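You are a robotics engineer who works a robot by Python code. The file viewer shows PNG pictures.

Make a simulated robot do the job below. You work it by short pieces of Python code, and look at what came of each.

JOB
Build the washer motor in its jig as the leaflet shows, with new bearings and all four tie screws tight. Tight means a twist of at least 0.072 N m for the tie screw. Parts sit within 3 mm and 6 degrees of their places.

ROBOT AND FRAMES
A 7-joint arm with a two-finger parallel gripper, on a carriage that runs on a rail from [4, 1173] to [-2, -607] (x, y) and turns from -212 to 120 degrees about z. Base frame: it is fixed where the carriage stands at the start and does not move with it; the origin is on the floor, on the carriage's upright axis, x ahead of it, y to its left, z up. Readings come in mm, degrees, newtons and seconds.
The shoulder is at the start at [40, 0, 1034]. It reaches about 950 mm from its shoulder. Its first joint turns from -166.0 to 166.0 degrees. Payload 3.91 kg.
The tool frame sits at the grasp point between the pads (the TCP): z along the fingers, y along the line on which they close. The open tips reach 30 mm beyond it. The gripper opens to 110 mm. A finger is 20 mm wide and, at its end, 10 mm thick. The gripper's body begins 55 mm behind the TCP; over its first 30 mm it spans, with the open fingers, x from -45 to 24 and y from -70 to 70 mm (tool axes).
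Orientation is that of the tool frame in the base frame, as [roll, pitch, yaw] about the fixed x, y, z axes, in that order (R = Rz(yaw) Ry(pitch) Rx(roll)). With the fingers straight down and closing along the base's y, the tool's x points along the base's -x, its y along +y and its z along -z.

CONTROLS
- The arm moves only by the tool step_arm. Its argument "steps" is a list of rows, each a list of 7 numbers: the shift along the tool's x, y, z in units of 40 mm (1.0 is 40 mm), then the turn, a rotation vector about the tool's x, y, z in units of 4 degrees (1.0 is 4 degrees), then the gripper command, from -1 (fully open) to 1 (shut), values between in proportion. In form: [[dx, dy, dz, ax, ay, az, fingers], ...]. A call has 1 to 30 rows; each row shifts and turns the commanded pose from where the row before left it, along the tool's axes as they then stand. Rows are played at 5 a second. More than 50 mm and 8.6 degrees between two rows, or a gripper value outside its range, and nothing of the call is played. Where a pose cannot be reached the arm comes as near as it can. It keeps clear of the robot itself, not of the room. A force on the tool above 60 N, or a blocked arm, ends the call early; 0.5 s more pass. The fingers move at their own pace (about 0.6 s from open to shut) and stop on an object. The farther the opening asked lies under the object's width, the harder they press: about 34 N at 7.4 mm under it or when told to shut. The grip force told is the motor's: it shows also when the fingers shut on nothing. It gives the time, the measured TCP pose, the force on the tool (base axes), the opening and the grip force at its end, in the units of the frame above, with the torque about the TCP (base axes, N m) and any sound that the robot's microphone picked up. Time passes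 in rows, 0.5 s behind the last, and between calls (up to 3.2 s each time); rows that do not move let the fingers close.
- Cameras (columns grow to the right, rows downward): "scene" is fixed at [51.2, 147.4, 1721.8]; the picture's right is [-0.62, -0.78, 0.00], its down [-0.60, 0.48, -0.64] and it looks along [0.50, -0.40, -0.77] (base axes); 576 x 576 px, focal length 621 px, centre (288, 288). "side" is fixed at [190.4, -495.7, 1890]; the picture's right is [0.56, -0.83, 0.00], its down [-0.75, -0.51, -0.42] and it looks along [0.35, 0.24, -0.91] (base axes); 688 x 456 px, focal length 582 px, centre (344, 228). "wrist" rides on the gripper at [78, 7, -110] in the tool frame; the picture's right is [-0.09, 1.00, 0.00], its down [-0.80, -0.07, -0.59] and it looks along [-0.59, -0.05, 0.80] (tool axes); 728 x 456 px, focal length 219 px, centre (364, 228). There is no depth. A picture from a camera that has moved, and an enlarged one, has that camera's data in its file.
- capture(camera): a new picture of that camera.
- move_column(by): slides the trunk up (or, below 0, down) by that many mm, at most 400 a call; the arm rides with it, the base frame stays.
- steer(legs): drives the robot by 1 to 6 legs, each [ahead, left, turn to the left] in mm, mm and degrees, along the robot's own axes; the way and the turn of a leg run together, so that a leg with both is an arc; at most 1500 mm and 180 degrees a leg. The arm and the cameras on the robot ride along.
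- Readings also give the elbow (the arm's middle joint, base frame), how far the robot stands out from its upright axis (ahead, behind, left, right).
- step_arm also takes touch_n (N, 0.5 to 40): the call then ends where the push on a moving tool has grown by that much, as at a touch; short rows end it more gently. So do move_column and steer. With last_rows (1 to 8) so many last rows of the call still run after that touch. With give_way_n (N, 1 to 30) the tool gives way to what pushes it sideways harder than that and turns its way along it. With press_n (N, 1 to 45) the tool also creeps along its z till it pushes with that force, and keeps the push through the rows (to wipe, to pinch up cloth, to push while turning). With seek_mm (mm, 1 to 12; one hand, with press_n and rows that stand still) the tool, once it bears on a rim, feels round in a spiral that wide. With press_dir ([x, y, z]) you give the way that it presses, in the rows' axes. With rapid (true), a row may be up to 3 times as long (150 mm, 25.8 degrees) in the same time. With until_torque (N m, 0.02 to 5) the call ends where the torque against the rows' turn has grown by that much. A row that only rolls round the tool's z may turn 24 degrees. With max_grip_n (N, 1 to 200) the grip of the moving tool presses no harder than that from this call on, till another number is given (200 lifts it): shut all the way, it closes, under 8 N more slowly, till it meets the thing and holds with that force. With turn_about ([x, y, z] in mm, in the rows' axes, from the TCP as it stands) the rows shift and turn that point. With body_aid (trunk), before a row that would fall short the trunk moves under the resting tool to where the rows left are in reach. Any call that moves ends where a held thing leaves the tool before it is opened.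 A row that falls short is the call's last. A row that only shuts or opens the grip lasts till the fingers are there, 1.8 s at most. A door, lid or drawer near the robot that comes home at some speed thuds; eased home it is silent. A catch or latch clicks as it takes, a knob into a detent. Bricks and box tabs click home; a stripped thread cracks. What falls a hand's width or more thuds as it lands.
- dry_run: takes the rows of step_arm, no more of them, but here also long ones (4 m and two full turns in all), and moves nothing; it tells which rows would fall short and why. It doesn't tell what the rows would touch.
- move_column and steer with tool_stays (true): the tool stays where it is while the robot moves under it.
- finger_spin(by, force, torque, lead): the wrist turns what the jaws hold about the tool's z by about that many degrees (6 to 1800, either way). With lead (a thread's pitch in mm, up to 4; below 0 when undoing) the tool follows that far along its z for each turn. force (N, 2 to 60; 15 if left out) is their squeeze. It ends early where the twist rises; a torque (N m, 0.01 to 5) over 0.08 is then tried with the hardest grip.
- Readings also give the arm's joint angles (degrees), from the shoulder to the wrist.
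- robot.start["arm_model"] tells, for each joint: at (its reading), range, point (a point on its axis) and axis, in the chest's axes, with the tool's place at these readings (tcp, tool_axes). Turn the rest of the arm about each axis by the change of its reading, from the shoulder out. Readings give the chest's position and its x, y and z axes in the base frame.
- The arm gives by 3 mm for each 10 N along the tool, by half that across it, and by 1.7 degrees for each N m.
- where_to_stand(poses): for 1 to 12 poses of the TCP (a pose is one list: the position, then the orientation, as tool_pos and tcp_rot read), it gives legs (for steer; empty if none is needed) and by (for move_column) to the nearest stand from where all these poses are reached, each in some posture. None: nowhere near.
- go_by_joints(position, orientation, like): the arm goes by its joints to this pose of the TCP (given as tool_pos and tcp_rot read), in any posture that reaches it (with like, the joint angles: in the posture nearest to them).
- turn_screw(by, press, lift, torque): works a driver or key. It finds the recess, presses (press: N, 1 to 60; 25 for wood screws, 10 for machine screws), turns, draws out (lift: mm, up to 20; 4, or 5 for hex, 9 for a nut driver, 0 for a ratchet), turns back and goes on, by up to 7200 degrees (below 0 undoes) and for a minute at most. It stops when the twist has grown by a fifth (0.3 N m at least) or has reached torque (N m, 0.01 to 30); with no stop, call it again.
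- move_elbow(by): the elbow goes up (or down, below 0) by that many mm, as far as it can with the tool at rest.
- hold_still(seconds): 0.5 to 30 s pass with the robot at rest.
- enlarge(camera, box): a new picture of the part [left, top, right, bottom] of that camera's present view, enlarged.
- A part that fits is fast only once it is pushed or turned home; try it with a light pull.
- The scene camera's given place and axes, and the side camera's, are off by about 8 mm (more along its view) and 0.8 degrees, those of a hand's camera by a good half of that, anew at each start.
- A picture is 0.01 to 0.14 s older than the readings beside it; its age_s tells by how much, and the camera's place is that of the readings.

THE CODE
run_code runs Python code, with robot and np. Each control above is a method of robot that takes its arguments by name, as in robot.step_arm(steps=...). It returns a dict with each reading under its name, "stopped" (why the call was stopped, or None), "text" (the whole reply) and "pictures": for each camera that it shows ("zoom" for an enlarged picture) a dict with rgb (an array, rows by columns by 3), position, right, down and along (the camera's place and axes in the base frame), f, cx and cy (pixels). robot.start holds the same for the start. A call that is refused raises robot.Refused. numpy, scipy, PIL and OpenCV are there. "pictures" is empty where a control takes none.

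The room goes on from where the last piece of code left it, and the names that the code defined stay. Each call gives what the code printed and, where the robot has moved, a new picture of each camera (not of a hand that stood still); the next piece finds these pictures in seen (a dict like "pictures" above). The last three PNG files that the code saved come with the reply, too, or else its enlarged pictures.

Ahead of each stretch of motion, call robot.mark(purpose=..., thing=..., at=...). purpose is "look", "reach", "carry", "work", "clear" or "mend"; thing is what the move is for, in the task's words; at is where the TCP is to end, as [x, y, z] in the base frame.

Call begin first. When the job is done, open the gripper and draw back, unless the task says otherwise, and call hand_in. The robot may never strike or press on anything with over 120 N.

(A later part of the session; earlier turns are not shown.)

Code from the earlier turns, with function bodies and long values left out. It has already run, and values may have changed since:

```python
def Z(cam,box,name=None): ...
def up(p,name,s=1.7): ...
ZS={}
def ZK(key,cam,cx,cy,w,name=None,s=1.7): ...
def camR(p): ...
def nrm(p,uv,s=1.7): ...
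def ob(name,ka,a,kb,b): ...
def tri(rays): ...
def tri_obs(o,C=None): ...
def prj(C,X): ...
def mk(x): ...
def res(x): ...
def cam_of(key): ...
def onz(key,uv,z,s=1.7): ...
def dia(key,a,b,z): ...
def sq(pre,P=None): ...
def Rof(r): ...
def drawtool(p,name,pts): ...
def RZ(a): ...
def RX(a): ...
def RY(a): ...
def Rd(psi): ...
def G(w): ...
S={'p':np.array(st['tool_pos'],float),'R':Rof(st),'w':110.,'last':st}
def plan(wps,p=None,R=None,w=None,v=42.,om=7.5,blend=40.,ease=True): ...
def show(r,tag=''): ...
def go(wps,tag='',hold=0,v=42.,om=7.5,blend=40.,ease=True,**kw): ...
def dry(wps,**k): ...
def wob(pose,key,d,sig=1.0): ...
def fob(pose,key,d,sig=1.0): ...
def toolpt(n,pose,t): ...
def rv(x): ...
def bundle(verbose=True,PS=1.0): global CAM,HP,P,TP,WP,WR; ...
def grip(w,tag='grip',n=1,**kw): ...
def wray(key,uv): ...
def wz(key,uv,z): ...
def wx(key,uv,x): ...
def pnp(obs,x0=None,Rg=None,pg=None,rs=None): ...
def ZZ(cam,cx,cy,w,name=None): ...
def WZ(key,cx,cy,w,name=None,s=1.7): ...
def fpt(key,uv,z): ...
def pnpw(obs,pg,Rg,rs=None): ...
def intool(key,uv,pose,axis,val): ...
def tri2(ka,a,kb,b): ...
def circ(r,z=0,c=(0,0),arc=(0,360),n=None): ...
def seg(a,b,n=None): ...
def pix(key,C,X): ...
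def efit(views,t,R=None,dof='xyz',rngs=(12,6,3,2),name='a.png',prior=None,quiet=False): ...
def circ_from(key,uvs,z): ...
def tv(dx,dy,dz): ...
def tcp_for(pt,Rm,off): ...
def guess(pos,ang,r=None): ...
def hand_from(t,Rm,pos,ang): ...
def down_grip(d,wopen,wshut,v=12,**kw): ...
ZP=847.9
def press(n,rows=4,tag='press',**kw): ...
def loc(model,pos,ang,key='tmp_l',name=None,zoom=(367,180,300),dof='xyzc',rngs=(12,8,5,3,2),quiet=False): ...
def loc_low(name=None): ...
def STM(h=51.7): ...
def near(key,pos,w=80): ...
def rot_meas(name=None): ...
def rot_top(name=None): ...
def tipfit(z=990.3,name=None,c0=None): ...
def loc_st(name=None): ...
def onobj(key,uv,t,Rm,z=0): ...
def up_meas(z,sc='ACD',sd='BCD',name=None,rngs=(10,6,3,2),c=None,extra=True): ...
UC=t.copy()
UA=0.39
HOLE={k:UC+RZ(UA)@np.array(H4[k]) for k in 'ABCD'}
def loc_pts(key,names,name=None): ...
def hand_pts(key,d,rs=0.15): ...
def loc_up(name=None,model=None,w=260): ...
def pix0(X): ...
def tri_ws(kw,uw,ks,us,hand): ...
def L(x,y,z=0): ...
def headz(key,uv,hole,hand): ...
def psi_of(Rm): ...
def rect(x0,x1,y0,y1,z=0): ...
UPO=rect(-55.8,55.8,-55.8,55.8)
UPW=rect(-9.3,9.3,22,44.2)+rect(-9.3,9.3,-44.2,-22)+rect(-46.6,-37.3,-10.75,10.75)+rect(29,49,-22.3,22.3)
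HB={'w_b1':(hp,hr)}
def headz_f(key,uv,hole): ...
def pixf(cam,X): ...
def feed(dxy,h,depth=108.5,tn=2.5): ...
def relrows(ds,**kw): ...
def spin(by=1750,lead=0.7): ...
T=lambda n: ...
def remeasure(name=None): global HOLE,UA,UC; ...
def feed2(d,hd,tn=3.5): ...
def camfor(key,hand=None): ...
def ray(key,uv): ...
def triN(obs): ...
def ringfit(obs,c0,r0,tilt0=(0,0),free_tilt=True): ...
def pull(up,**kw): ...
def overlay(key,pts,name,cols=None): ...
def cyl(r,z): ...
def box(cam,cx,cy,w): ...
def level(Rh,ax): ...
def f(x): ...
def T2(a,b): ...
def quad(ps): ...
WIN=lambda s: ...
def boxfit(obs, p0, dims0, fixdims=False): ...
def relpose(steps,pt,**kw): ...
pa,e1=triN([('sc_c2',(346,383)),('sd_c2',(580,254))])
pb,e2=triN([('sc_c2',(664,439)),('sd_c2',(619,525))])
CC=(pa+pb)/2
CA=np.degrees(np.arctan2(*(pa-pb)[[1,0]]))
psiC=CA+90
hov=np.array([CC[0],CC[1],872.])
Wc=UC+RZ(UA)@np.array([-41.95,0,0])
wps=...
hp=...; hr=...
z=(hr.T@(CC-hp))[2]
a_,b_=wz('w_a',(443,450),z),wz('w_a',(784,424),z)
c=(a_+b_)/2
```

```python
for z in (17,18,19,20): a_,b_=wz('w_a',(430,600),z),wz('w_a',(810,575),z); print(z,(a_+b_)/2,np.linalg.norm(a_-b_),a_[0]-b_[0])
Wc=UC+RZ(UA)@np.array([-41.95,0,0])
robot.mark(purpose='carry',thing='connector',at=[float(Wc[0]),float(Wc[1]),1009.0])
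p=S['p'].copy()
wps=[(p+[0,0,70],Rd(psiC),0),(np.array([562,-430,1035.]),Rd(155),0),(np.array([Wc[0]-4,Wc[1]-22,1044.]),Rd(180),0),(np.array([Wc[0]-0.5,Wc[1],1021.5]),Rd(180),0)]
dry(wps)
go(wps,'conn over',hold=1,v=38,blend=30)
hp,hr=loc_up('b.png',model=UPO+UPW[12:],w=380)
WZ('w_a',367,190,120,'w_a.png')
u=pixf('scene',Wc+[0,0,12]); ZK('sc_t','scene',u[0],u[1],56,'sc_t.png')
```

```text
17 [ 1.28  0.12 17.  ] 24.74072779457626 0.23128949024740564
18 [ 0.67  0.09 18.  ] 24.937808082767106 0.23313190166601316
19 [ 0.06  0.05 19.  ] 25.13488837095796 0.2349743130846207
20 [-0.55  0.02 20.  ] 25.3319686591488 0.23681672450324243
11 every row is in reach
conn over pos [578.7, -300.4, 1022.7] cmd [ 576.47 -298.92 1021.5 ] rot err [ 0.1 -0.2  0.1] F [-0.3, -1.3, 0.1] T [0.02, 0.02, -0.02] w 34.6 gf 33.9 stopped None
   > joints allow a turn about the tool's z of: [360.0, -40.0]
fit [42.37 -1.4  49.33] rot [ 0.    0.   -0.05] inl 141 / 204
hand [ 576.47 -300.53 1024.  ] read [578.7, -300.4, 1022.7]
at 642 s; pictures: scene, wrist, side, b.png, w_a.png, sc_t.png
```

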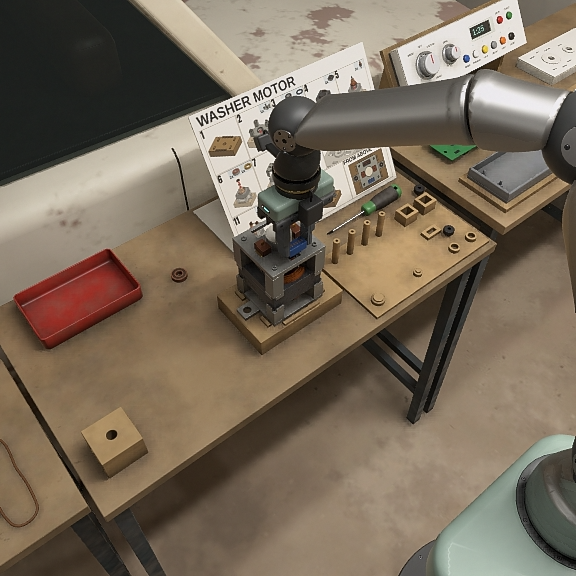

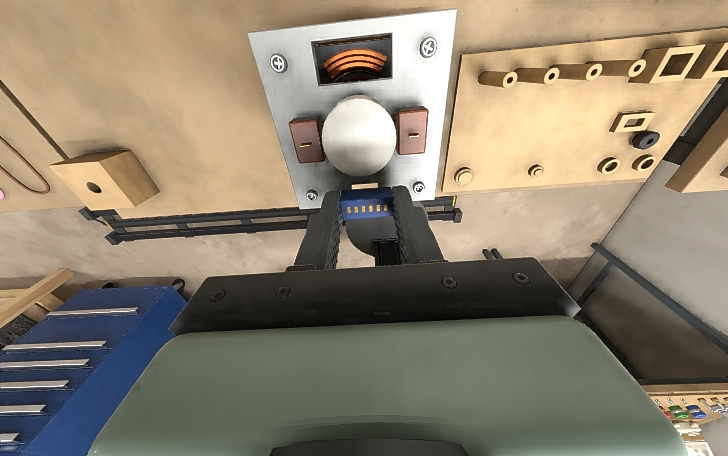

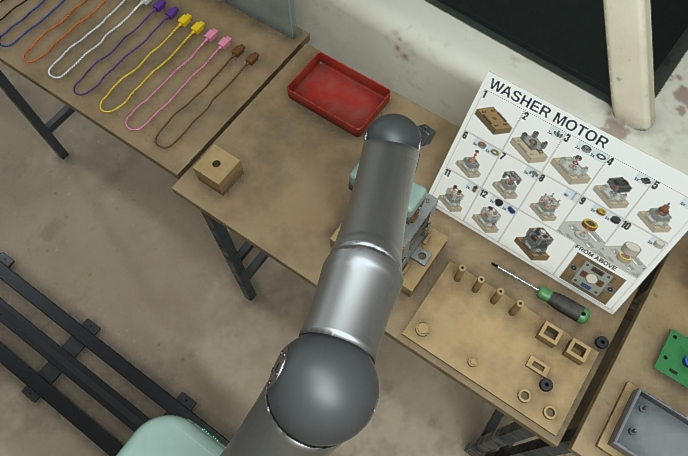

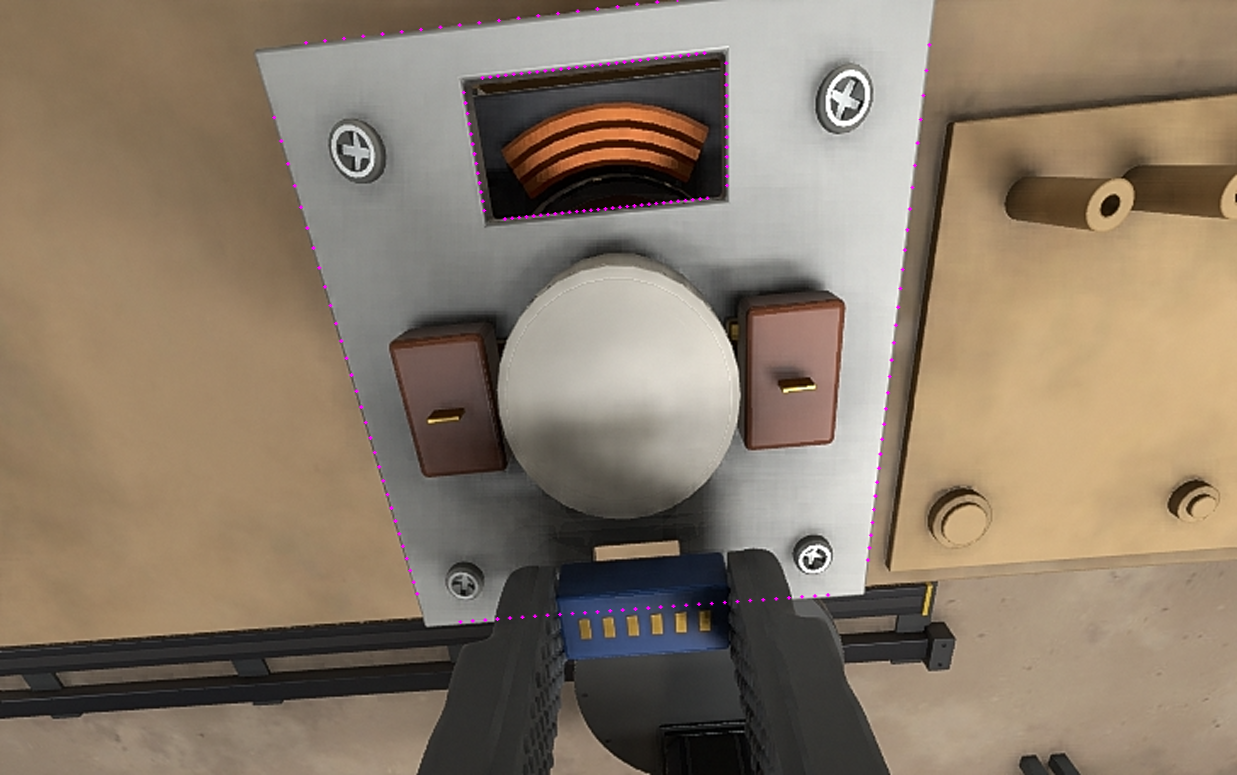

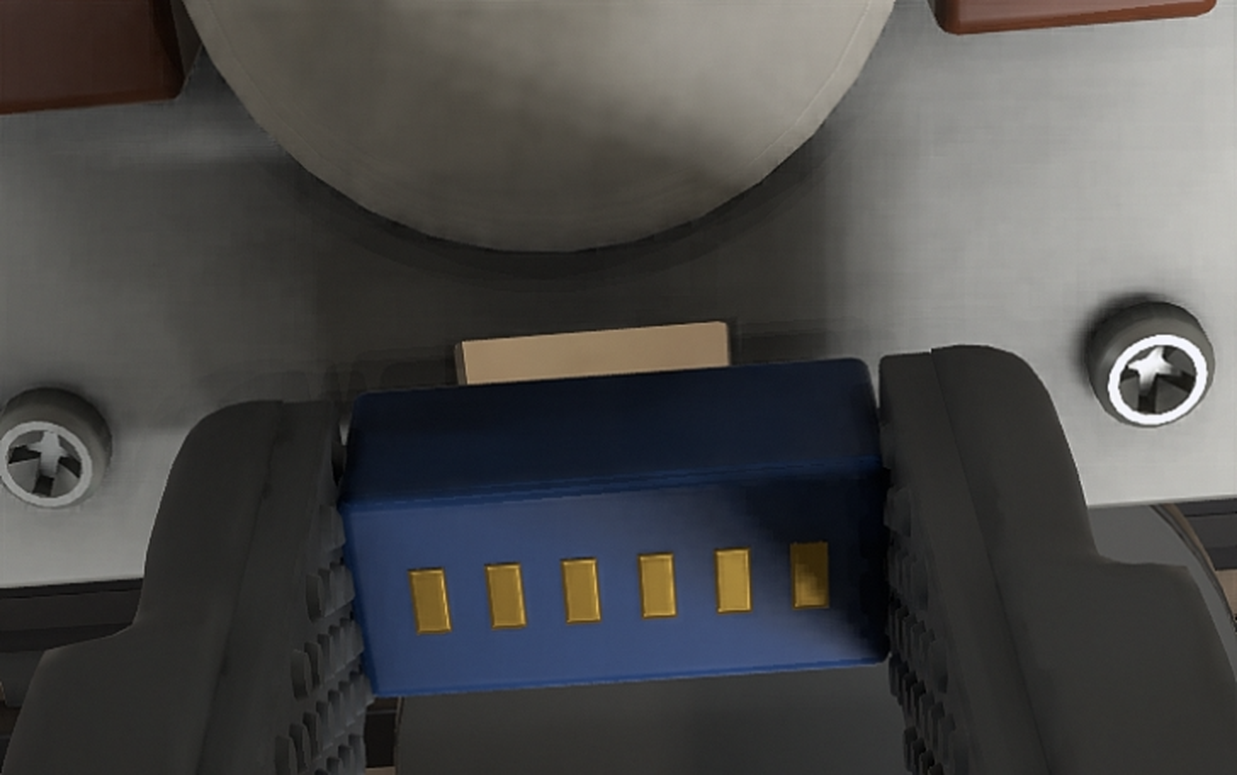

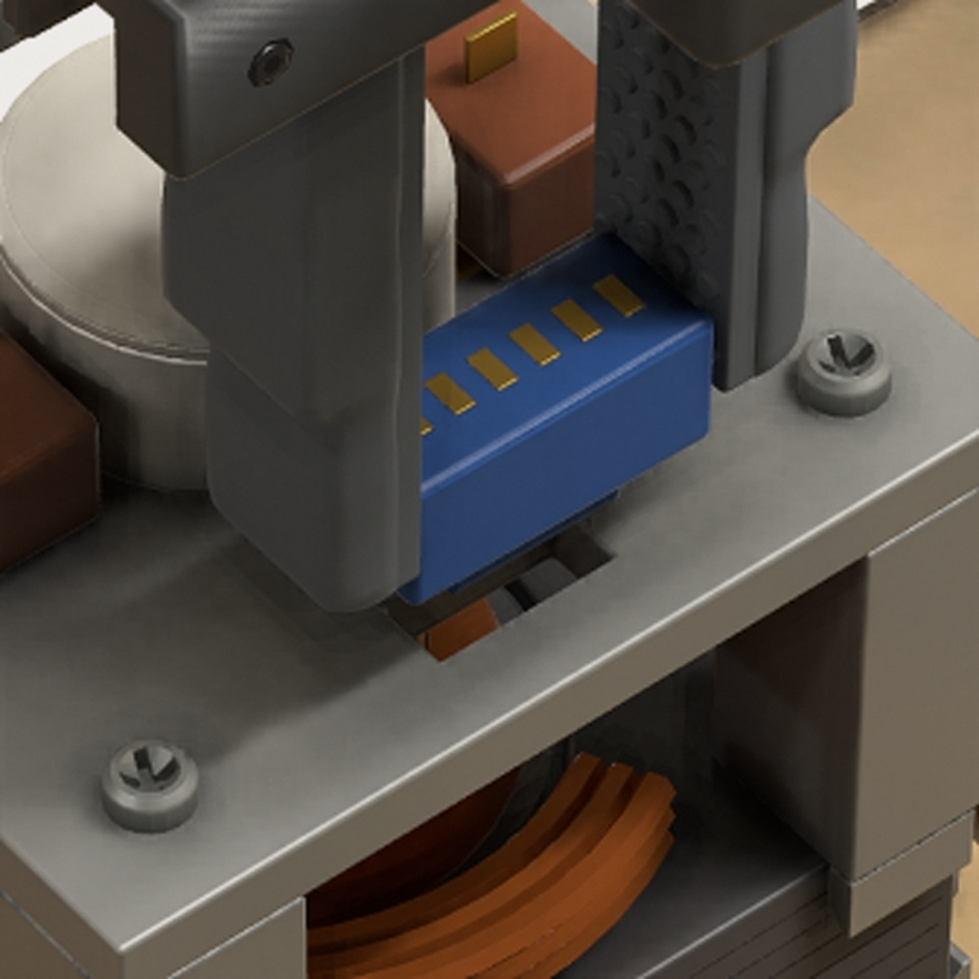

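```python
Hd=lambda k: HOLE[k]+[0,0,4.2]
hp,hr=hand_pts('tmp_l',[(Hd('A'),(354,151)),(Hd('B'),(847,99)),(Hd('C'),(816,557)),(Hd('D'),(463,583)),(L(55.8,55.8),(256,51)),(L(-55.8,-55.8),(864,594)),(L(-55.8,55.8),(426,626)),(L(-37.3,10.75),(593,546)),(L(-37.3,-10.75),(680,541))],rs=0.2)
print(hp)
ZS['W_t']=ZS['w_a']; HB['W_t']=(hp,hr)
pins=[triN([('W_t',a),('sc_t',b)]) for a,b in (((506,595),(451,394)),((582,590),(493,369)),((658,585),(535,344)),((734,580),(577,320)),((810,575),(619,296)))]
for q in pins: print(q[0]-Wc,q[1])
Q=np.array([q[0] for q in pins]); dirv=(Q[0]-Q[4])/4; top=Q.mean(0)+0.5*dirv
print('top-window',top-Wc,'yaw',np.degrees(np.arctan2(-dirv[0],dirv[1])))
print('window',[(onz('sc_t',uv,974.75)-Wc).round(2) for uv in [(440,662),(615,558)]])
print('stem',[(onz('sc_t',uv,top[2]-22.3)-Wc).round(2) for uv in [(455,594),(620,497)]])
CT2=hr.T@(top-[0,0,22.3]-hp); print(CT2)
```

```text
res [ 0.23 -2.68  1.87 -2.48 -1.35  0.08  0.67  0.04  0.39  3.74 -1.7   0.94  0.72 -0.05 -2.07  1.35  0.15 -0.41 -0.72  0.46  0.71]
[ 577.39 -300.52 1024.32]
[-0.05  5.99 29.63] [0.0, 0.0]
[-0.04  0.94 29.65] [0.05, 0.05]
[-0.02 -4.09 29.68] [0.08, 0.08]
[-0.06 -9.12 29.64] [0.1, 0.1]
[ -0.09 -14.14  29.61] [0.12, 0.12]
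top-window [-0.05 -1.57 29.64] yaw -0.11338938845849843
window [array([-4.48, 10.74, -0.  ]), array([ -4.54, -10.45,  -0.  ])]
stem [array([-3.86,  8.47,  7.34]), array([ -3.97, -11.38,   7.34])]
[-0.49  0.06 42.22]
at 642 s; pictures: none, as the robot has not moved
```

```python
r=relrows([(0.05,1.6,-3.5),(0,0,-1.8),(0,0,-1.5),(0,0,-1.5),(0,0,-2),(0,0,-2),(0,0,-2),(0,0,-1.5),(0,0,-1.5)],touch_n=5)
u=pixf('scene',Wc+[0,0,8]); ZK('sc_t','scene',u[0],u[1],56,'sc_t.png')
WZ('w_a',367,190,120,'w_a.png')
```

```text
rel pos [578.5, -299.6, 1011.4] cmd [ 578.5 -299.6 1011.4] rot err [ 0.  -0.1  0.2] F [3.3, -1.1, -1.2] T [0.01, 0.07, 0.03] w 34.6 gf 33.6 stopped stopped in row 8: the force on the tool changed by as much as was asked; the commanded pose now lies on the row's line, as far along as the tool got
   > joints allow a turn about the tool's z of: [360.0, -40.0]
   > heard: snap
   > stopped in row 8: the force on the tool changed by as much as was asked; the commanded pose now lies on the row's line, as far along as the tool got
at 644 s; pictures: scene, wrist, side, sc_t.png, w_a.png
```

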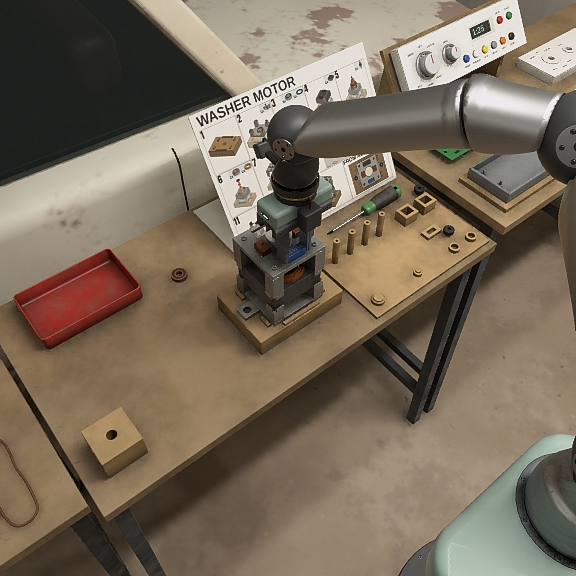

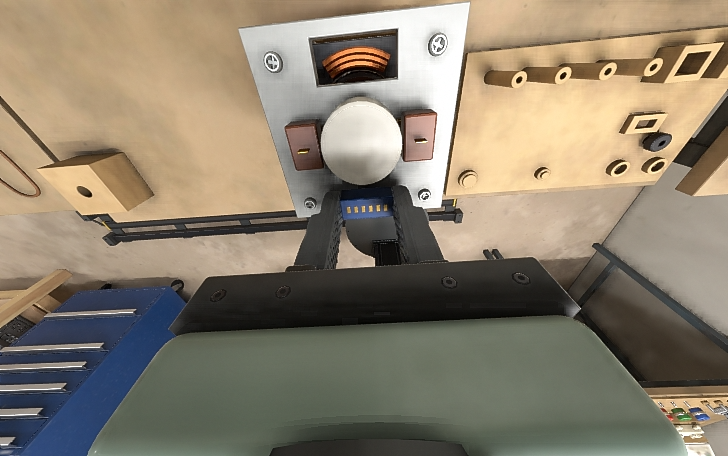

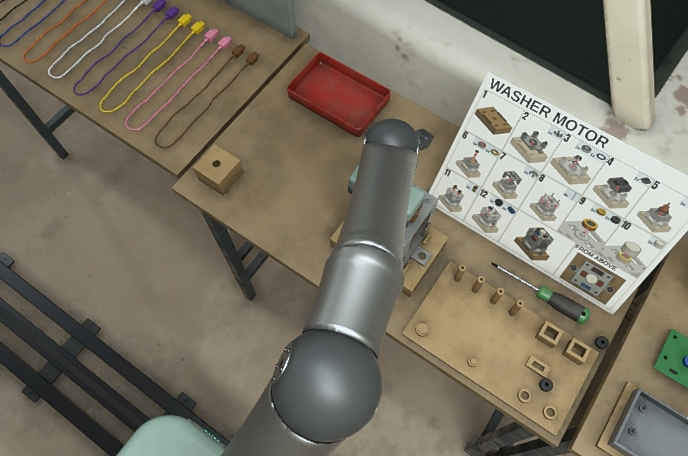

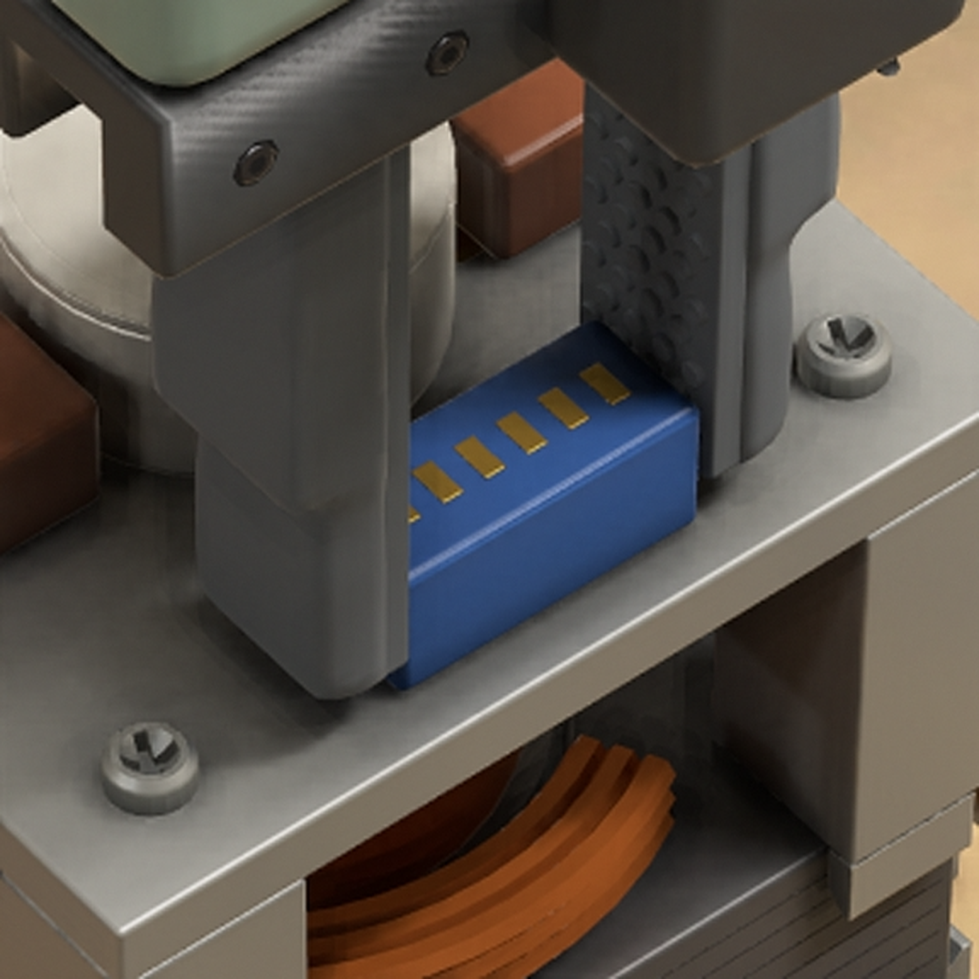

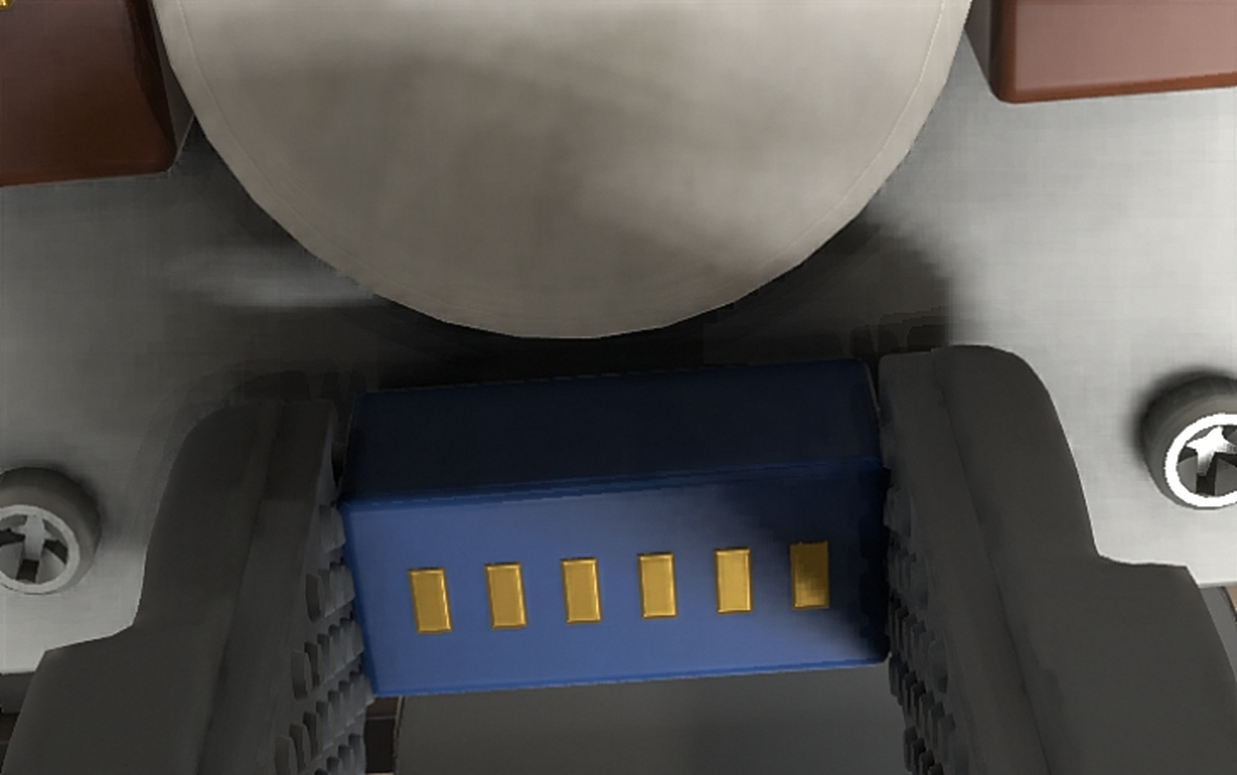

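```python
robot.mark(purpose='work',thing='connector',at=[577.2,-298.9,1011.0])
press(12,rows=5)
pull(7.8)
ZK('sc_t','scene',u[0],u[1],56); print('pin height',headz_f('sc_t',(521,432),Wc+[0,-2.51,0]))
ZK('sc_k','scene',440,205,120,'sc_k.png'); ZK('sd_k','side',585,370,170,'sd_k.png')
ZK('sc_r1','scene',449,231,30,'sc_r1.png')
```

```text
press pos [578.5, -299.6, 1011.3] cmd [ 578.5 -299.6 1011.3] rot err [-0.  -0.   0.2] F [0.2, -3.8, 11.5] T [0.0, 0.2, 0.05] w 34.6 gf 33.8 stopped None
   > mean force: [1.11, -3.57, 11.14]
   > joints allow a turn about the tool's z of: [360.0, -40.0]
pull pos [578.6, -299.6, 1011.3] cmd [ 578.6 -299.6 1011.3] rot err [0.1 0.  0.2] F [1.7, -3.2, -3.9] T [0.06, 0.01, 0.05] w 34.6 gf 33.7 stopped None
   > mean force: [0.73, -4.0, -4.33]
   > joints allow a turn about the tool's z of: [360.0, -40.0]
pin height (array([ 576.97, -301.43,  991.22]), np.float64(16.471535568083254))
at 646 s; pictures: scene, wrist, side, sc_k.png, sd_k.png, sc_r1.png
```

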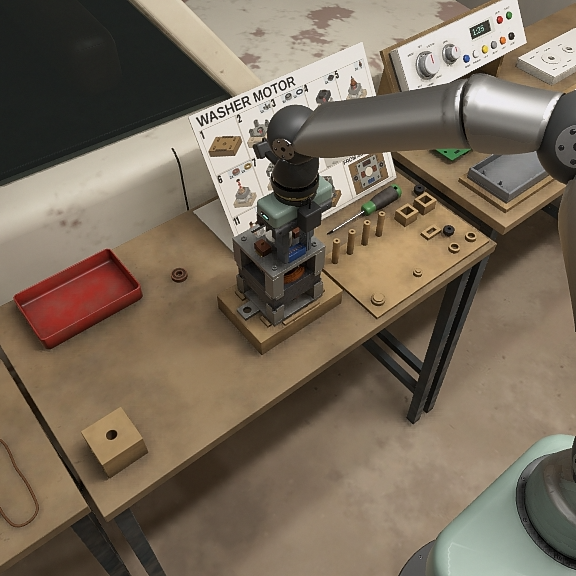

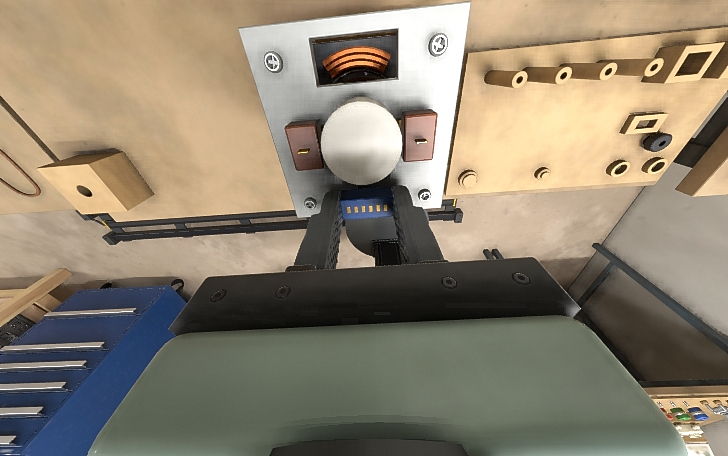

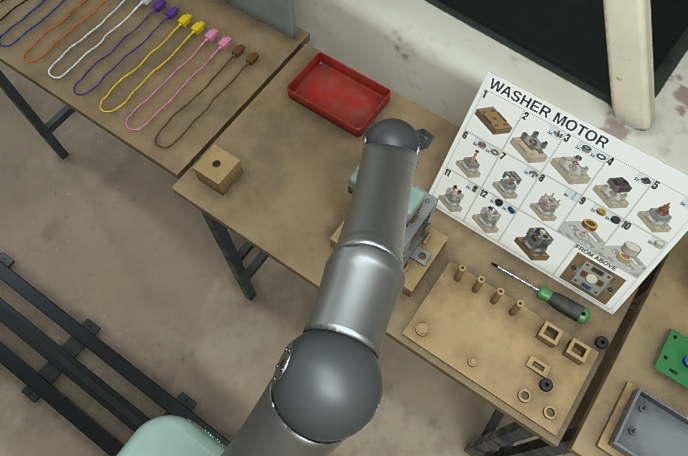

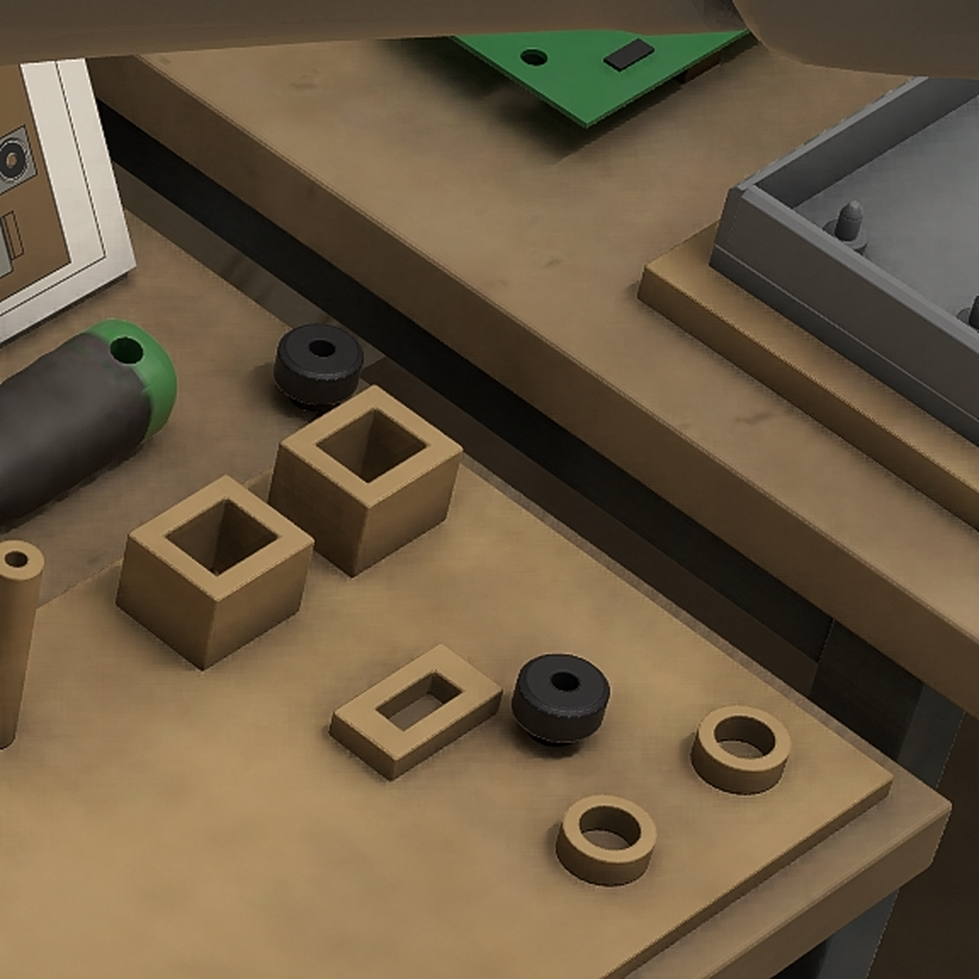

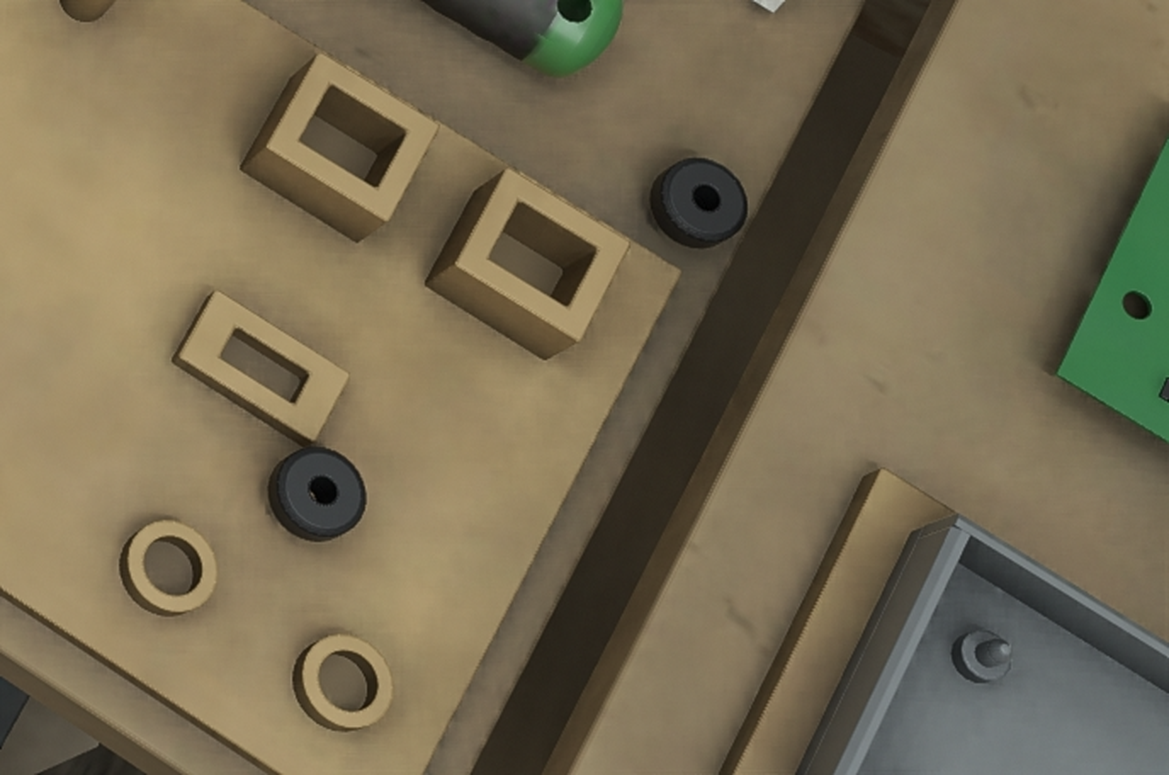

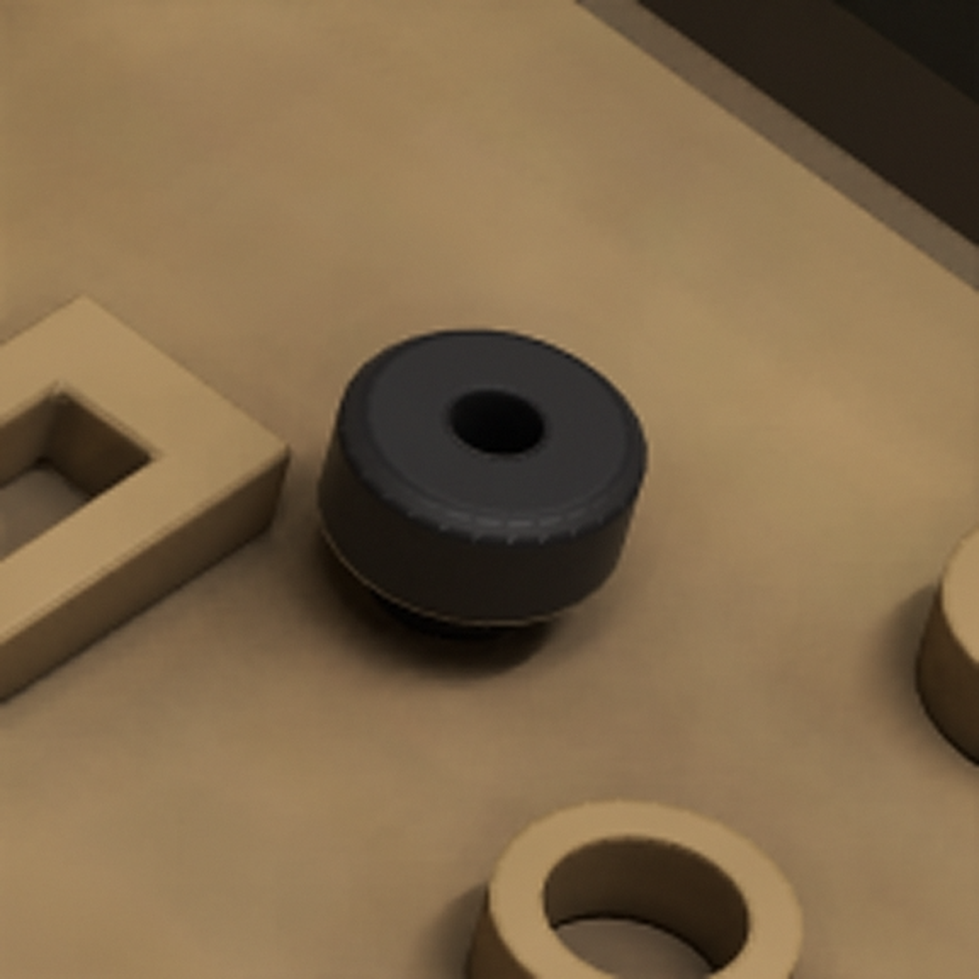

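```python
for n,a,b in (('rub1',(564,681),(322,490)),('rub2',(322,348),(706,198)),('nb board corner',(646,267),(881,468)),('tray corner',(742,185),(958,516)),('pcb corner',(587,126),(1058,374)),
 ('holder2 +x-y',(374,385),(629,243)),('holder2 -x-y',(463,450),(579,340)),('holder2 +x+y',(281,441),(507,169)),('conn holder -x-y',(502,691),(315,441)),('conn holder +x-y',(441,644),(349,373)),('leaflet',(135,267),(775,12)),('rh1',(609,827),(171,566)),('rh2',(744,736),(346,680))):
    print(n,*T2(a,b))
print('board corner',onz('sd_k',(681,273),808.5))
# neighbour table edge: find z at which both views agree on y
for z in (815,820,825,830,835):
    print(z,onz('sc_k',(600,380),z)[:2],onz('sc_k',(300,172),z)[:2],onz('sd_k',(800,320),z)[:2],onz('sd_k',(700,525),z)[:2])
R1=T2((564,681),(322,490))[0]; R2=T2((322,348),(706,198))[0]
overlay('sc_r1',[circ(12,-2)[0]+R1,circ(12,-11.5)[0]+R1,circ(7.2,-17.3)[0]+R1,circ(10,0)[0]+R1],'a.png')
```

```text
rub1 [ 542.87 -680.95  826.82] [0.08, 0.08]
rub2 [ 673.64 -732.55  818.96] [0.07, 0.07]
nb board corner [ 619.35 -790.13  852.6 ] [0.19, 0.19]
tray corner [ 605.93 -801.47  883.25] [0.74, 0.74]
pcb corner [ 664.61 -816.12  857.86] [0.31, 0.31]
holder2 +x-y [ 643.86 -717.28  834.9 ] [0.01, 0.01]
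holder2 -x-y [ 612.91 -717.58  834.13] [0.32, 0.32]
holder2 +x+y [ 643.68 -682.21  835.21] [0.12, 0.12]
conn holder -x-y [ 556.53 -675.73  816.11] [0.21, 0.21]
conn holder +x-y [ 577.07 -674.91  817.56] [0.3, 0.3]
leaflet [ 738.94 -729.57  805.51] [0.16, 0.16]
rh1 [ 506.08 -658.99  818.38] [0.17, 0.17]
rh2 [ 505.92 -708.87  818.74] [0.07, 0.07]
board corner [ 655.69 -737.86  808.5 ]
815 [ 620.58 -785.21] [ 731.43 -785.36] [ 659.26 -767.66] [ 594.66 -768.05]
820 [ 617.42 -780.14] [ 727.67 -780.3 ] [ 657.06 -766.38] [ 592.78 -766.76]
825 [ 614.27 -775.08] [ 723.91 -775.23] [ 654.87 -765.09] [ 590.89 -765.48]
830 [ 611.12 -770.02] [ 720.16 -770.17] [ 652.68 -763.81] [ 589.   -764.19]
835 [ 607.97 -764.95] [ 716.4  -765.11] [ 650.49 -762.52] [ 587.11 -762.9 ]
at 646 s; pictures: a.png
```

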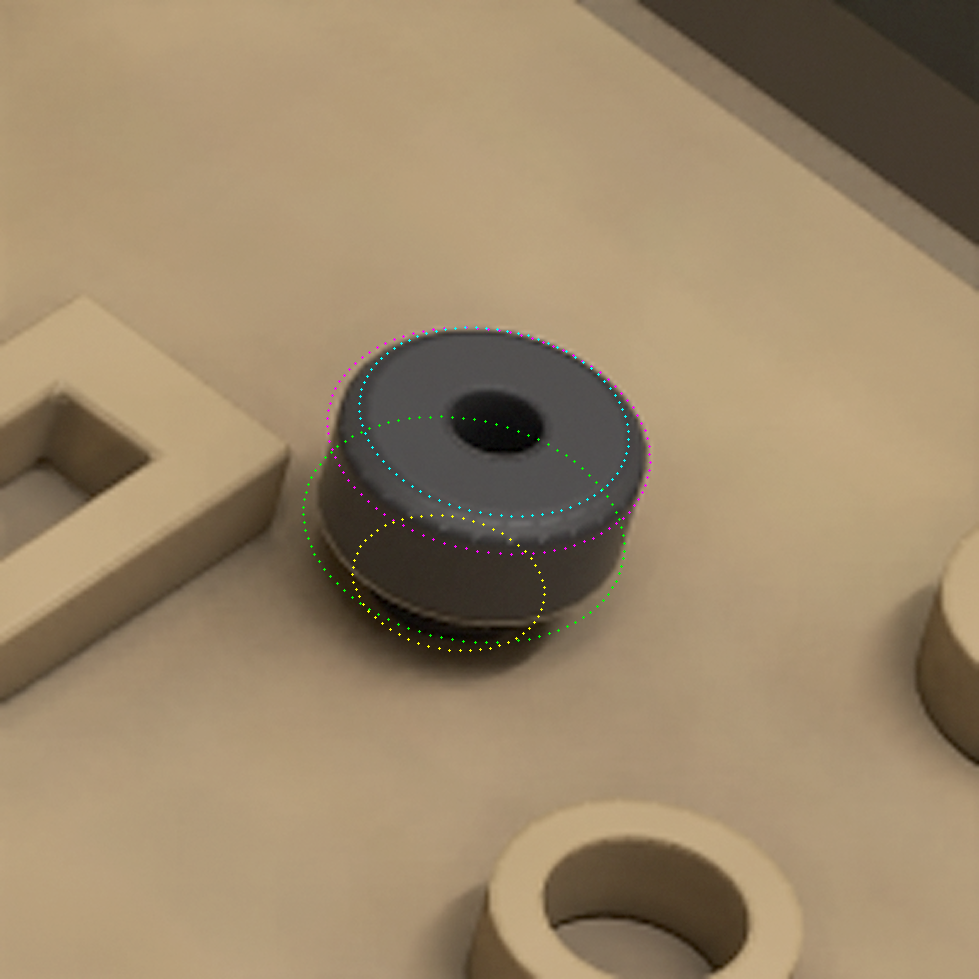

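```python
TH=25.
def Rl(psi,th=TH):
    Rm=Rd(psi); return Rm@rv([0,th,0]) if (Rm@rv([0,th,0]))[2,0]<0 else Rm@rv([0,-th,0])
print(Rl(90).round(2))
GP=np.array([3.,0,30])
g1=R1+[0,0,-5.8]
tcp1=g1-Rl(90)@GP; print(tcp1)
EAR=lambda s: np.r_[(UC+RZ(UA)@np.array([0,74.4*s,0]))[:2]+[-0.3,-0.1],ZP]
wps=[(np.array([577.3,-299,1042.]),Rd(178),44),(np.array([560,-450,1035.]),Rl(125,6),38),(tcp1+[0,8,90],Rl(92,22),34),(tcp1+[0,0,17],Rl(90),34)]
S['p']=np.array([577.5,-298.5,1013.0])
dry(wps+[(tcp1,None,34),(tcp1+[0,0,90],None,0),(EAR(-1)+[0,-20,70],None,0),(EAR(-1)+[0,0,4.5]-Rl(90)@GP,None,0)])
```

```text
[[-0.   -1.    0.  ]
 [-0.91  0.    0.42]
 [-0.42  0.   -0.91]]
[ 542.87 -690.91  849.48]
27 every row is in reach
at 646 s; pictures: scene, wrist, side
```

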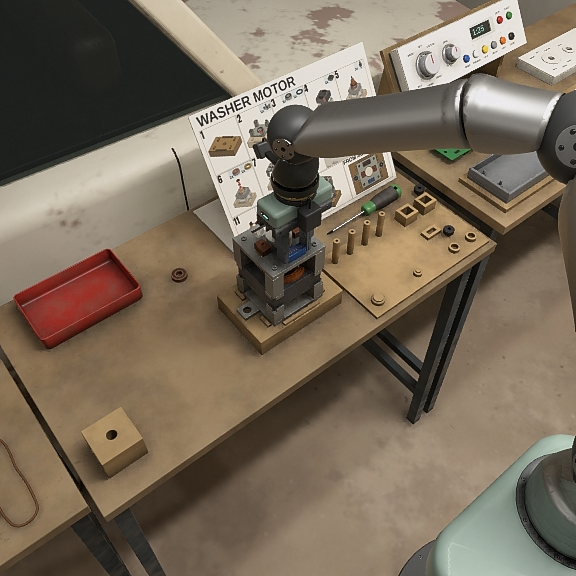

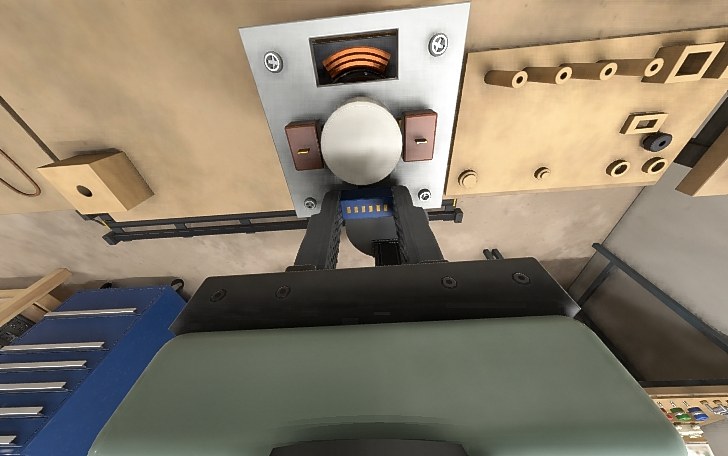

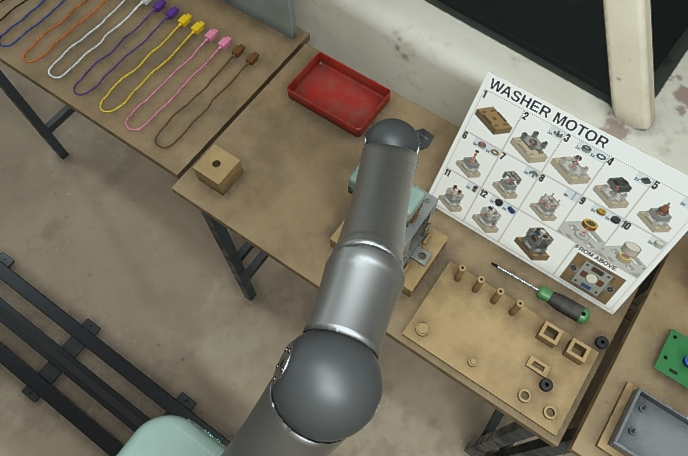

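```python
robot.mark(purpose='clear',thing='connector',at=[577.3,-299,1042])
grip(44,'open')
robot.mark(purpose='reach',thing='rubber mount',at=list(map(float,tcp1)))
go(wps,'to mount1',hold=1,blend=20,v=44)
WZ('w_a',367,190,120,'w_a.png'); WZ('w_b',350,170,380,'w_b.png')
ZK('sc_h1','scene',280,255,96,'sc_h1.png'); ZK('sd_h1','side',392,208,130)
```

```text
open pos [578.5, -299.3, 1011.4] cmd [ 577.5 -298.5 1013. ] rot err [0.2 0.2 0.2] F [0.0, -0.8, 0.2] T [0.01, -0.02, -0.02] w 43.7 gf 0.1 stopped None
   > mean force: [0.19, -0.79, 0.07]
   > joints allow a turn about the tool's z of: [360.0, -40.0]
to mount1 pos [544.6, -692.2, 864.4] cmd [ 542.87 -690.91  866.48] rot err [-0.1  -0.09  0.16] F [-0.2, 0.6, 0.2] T [0.02, 0.0, -0.03] w 35.4 gf 0.1 stopped None
   > joints allow a turn about the tool's z of: [330.0, -70.0]
at 651 s; pictures: scene, wrist, side, w_a.png, w_b.png, sc_h1.png
```

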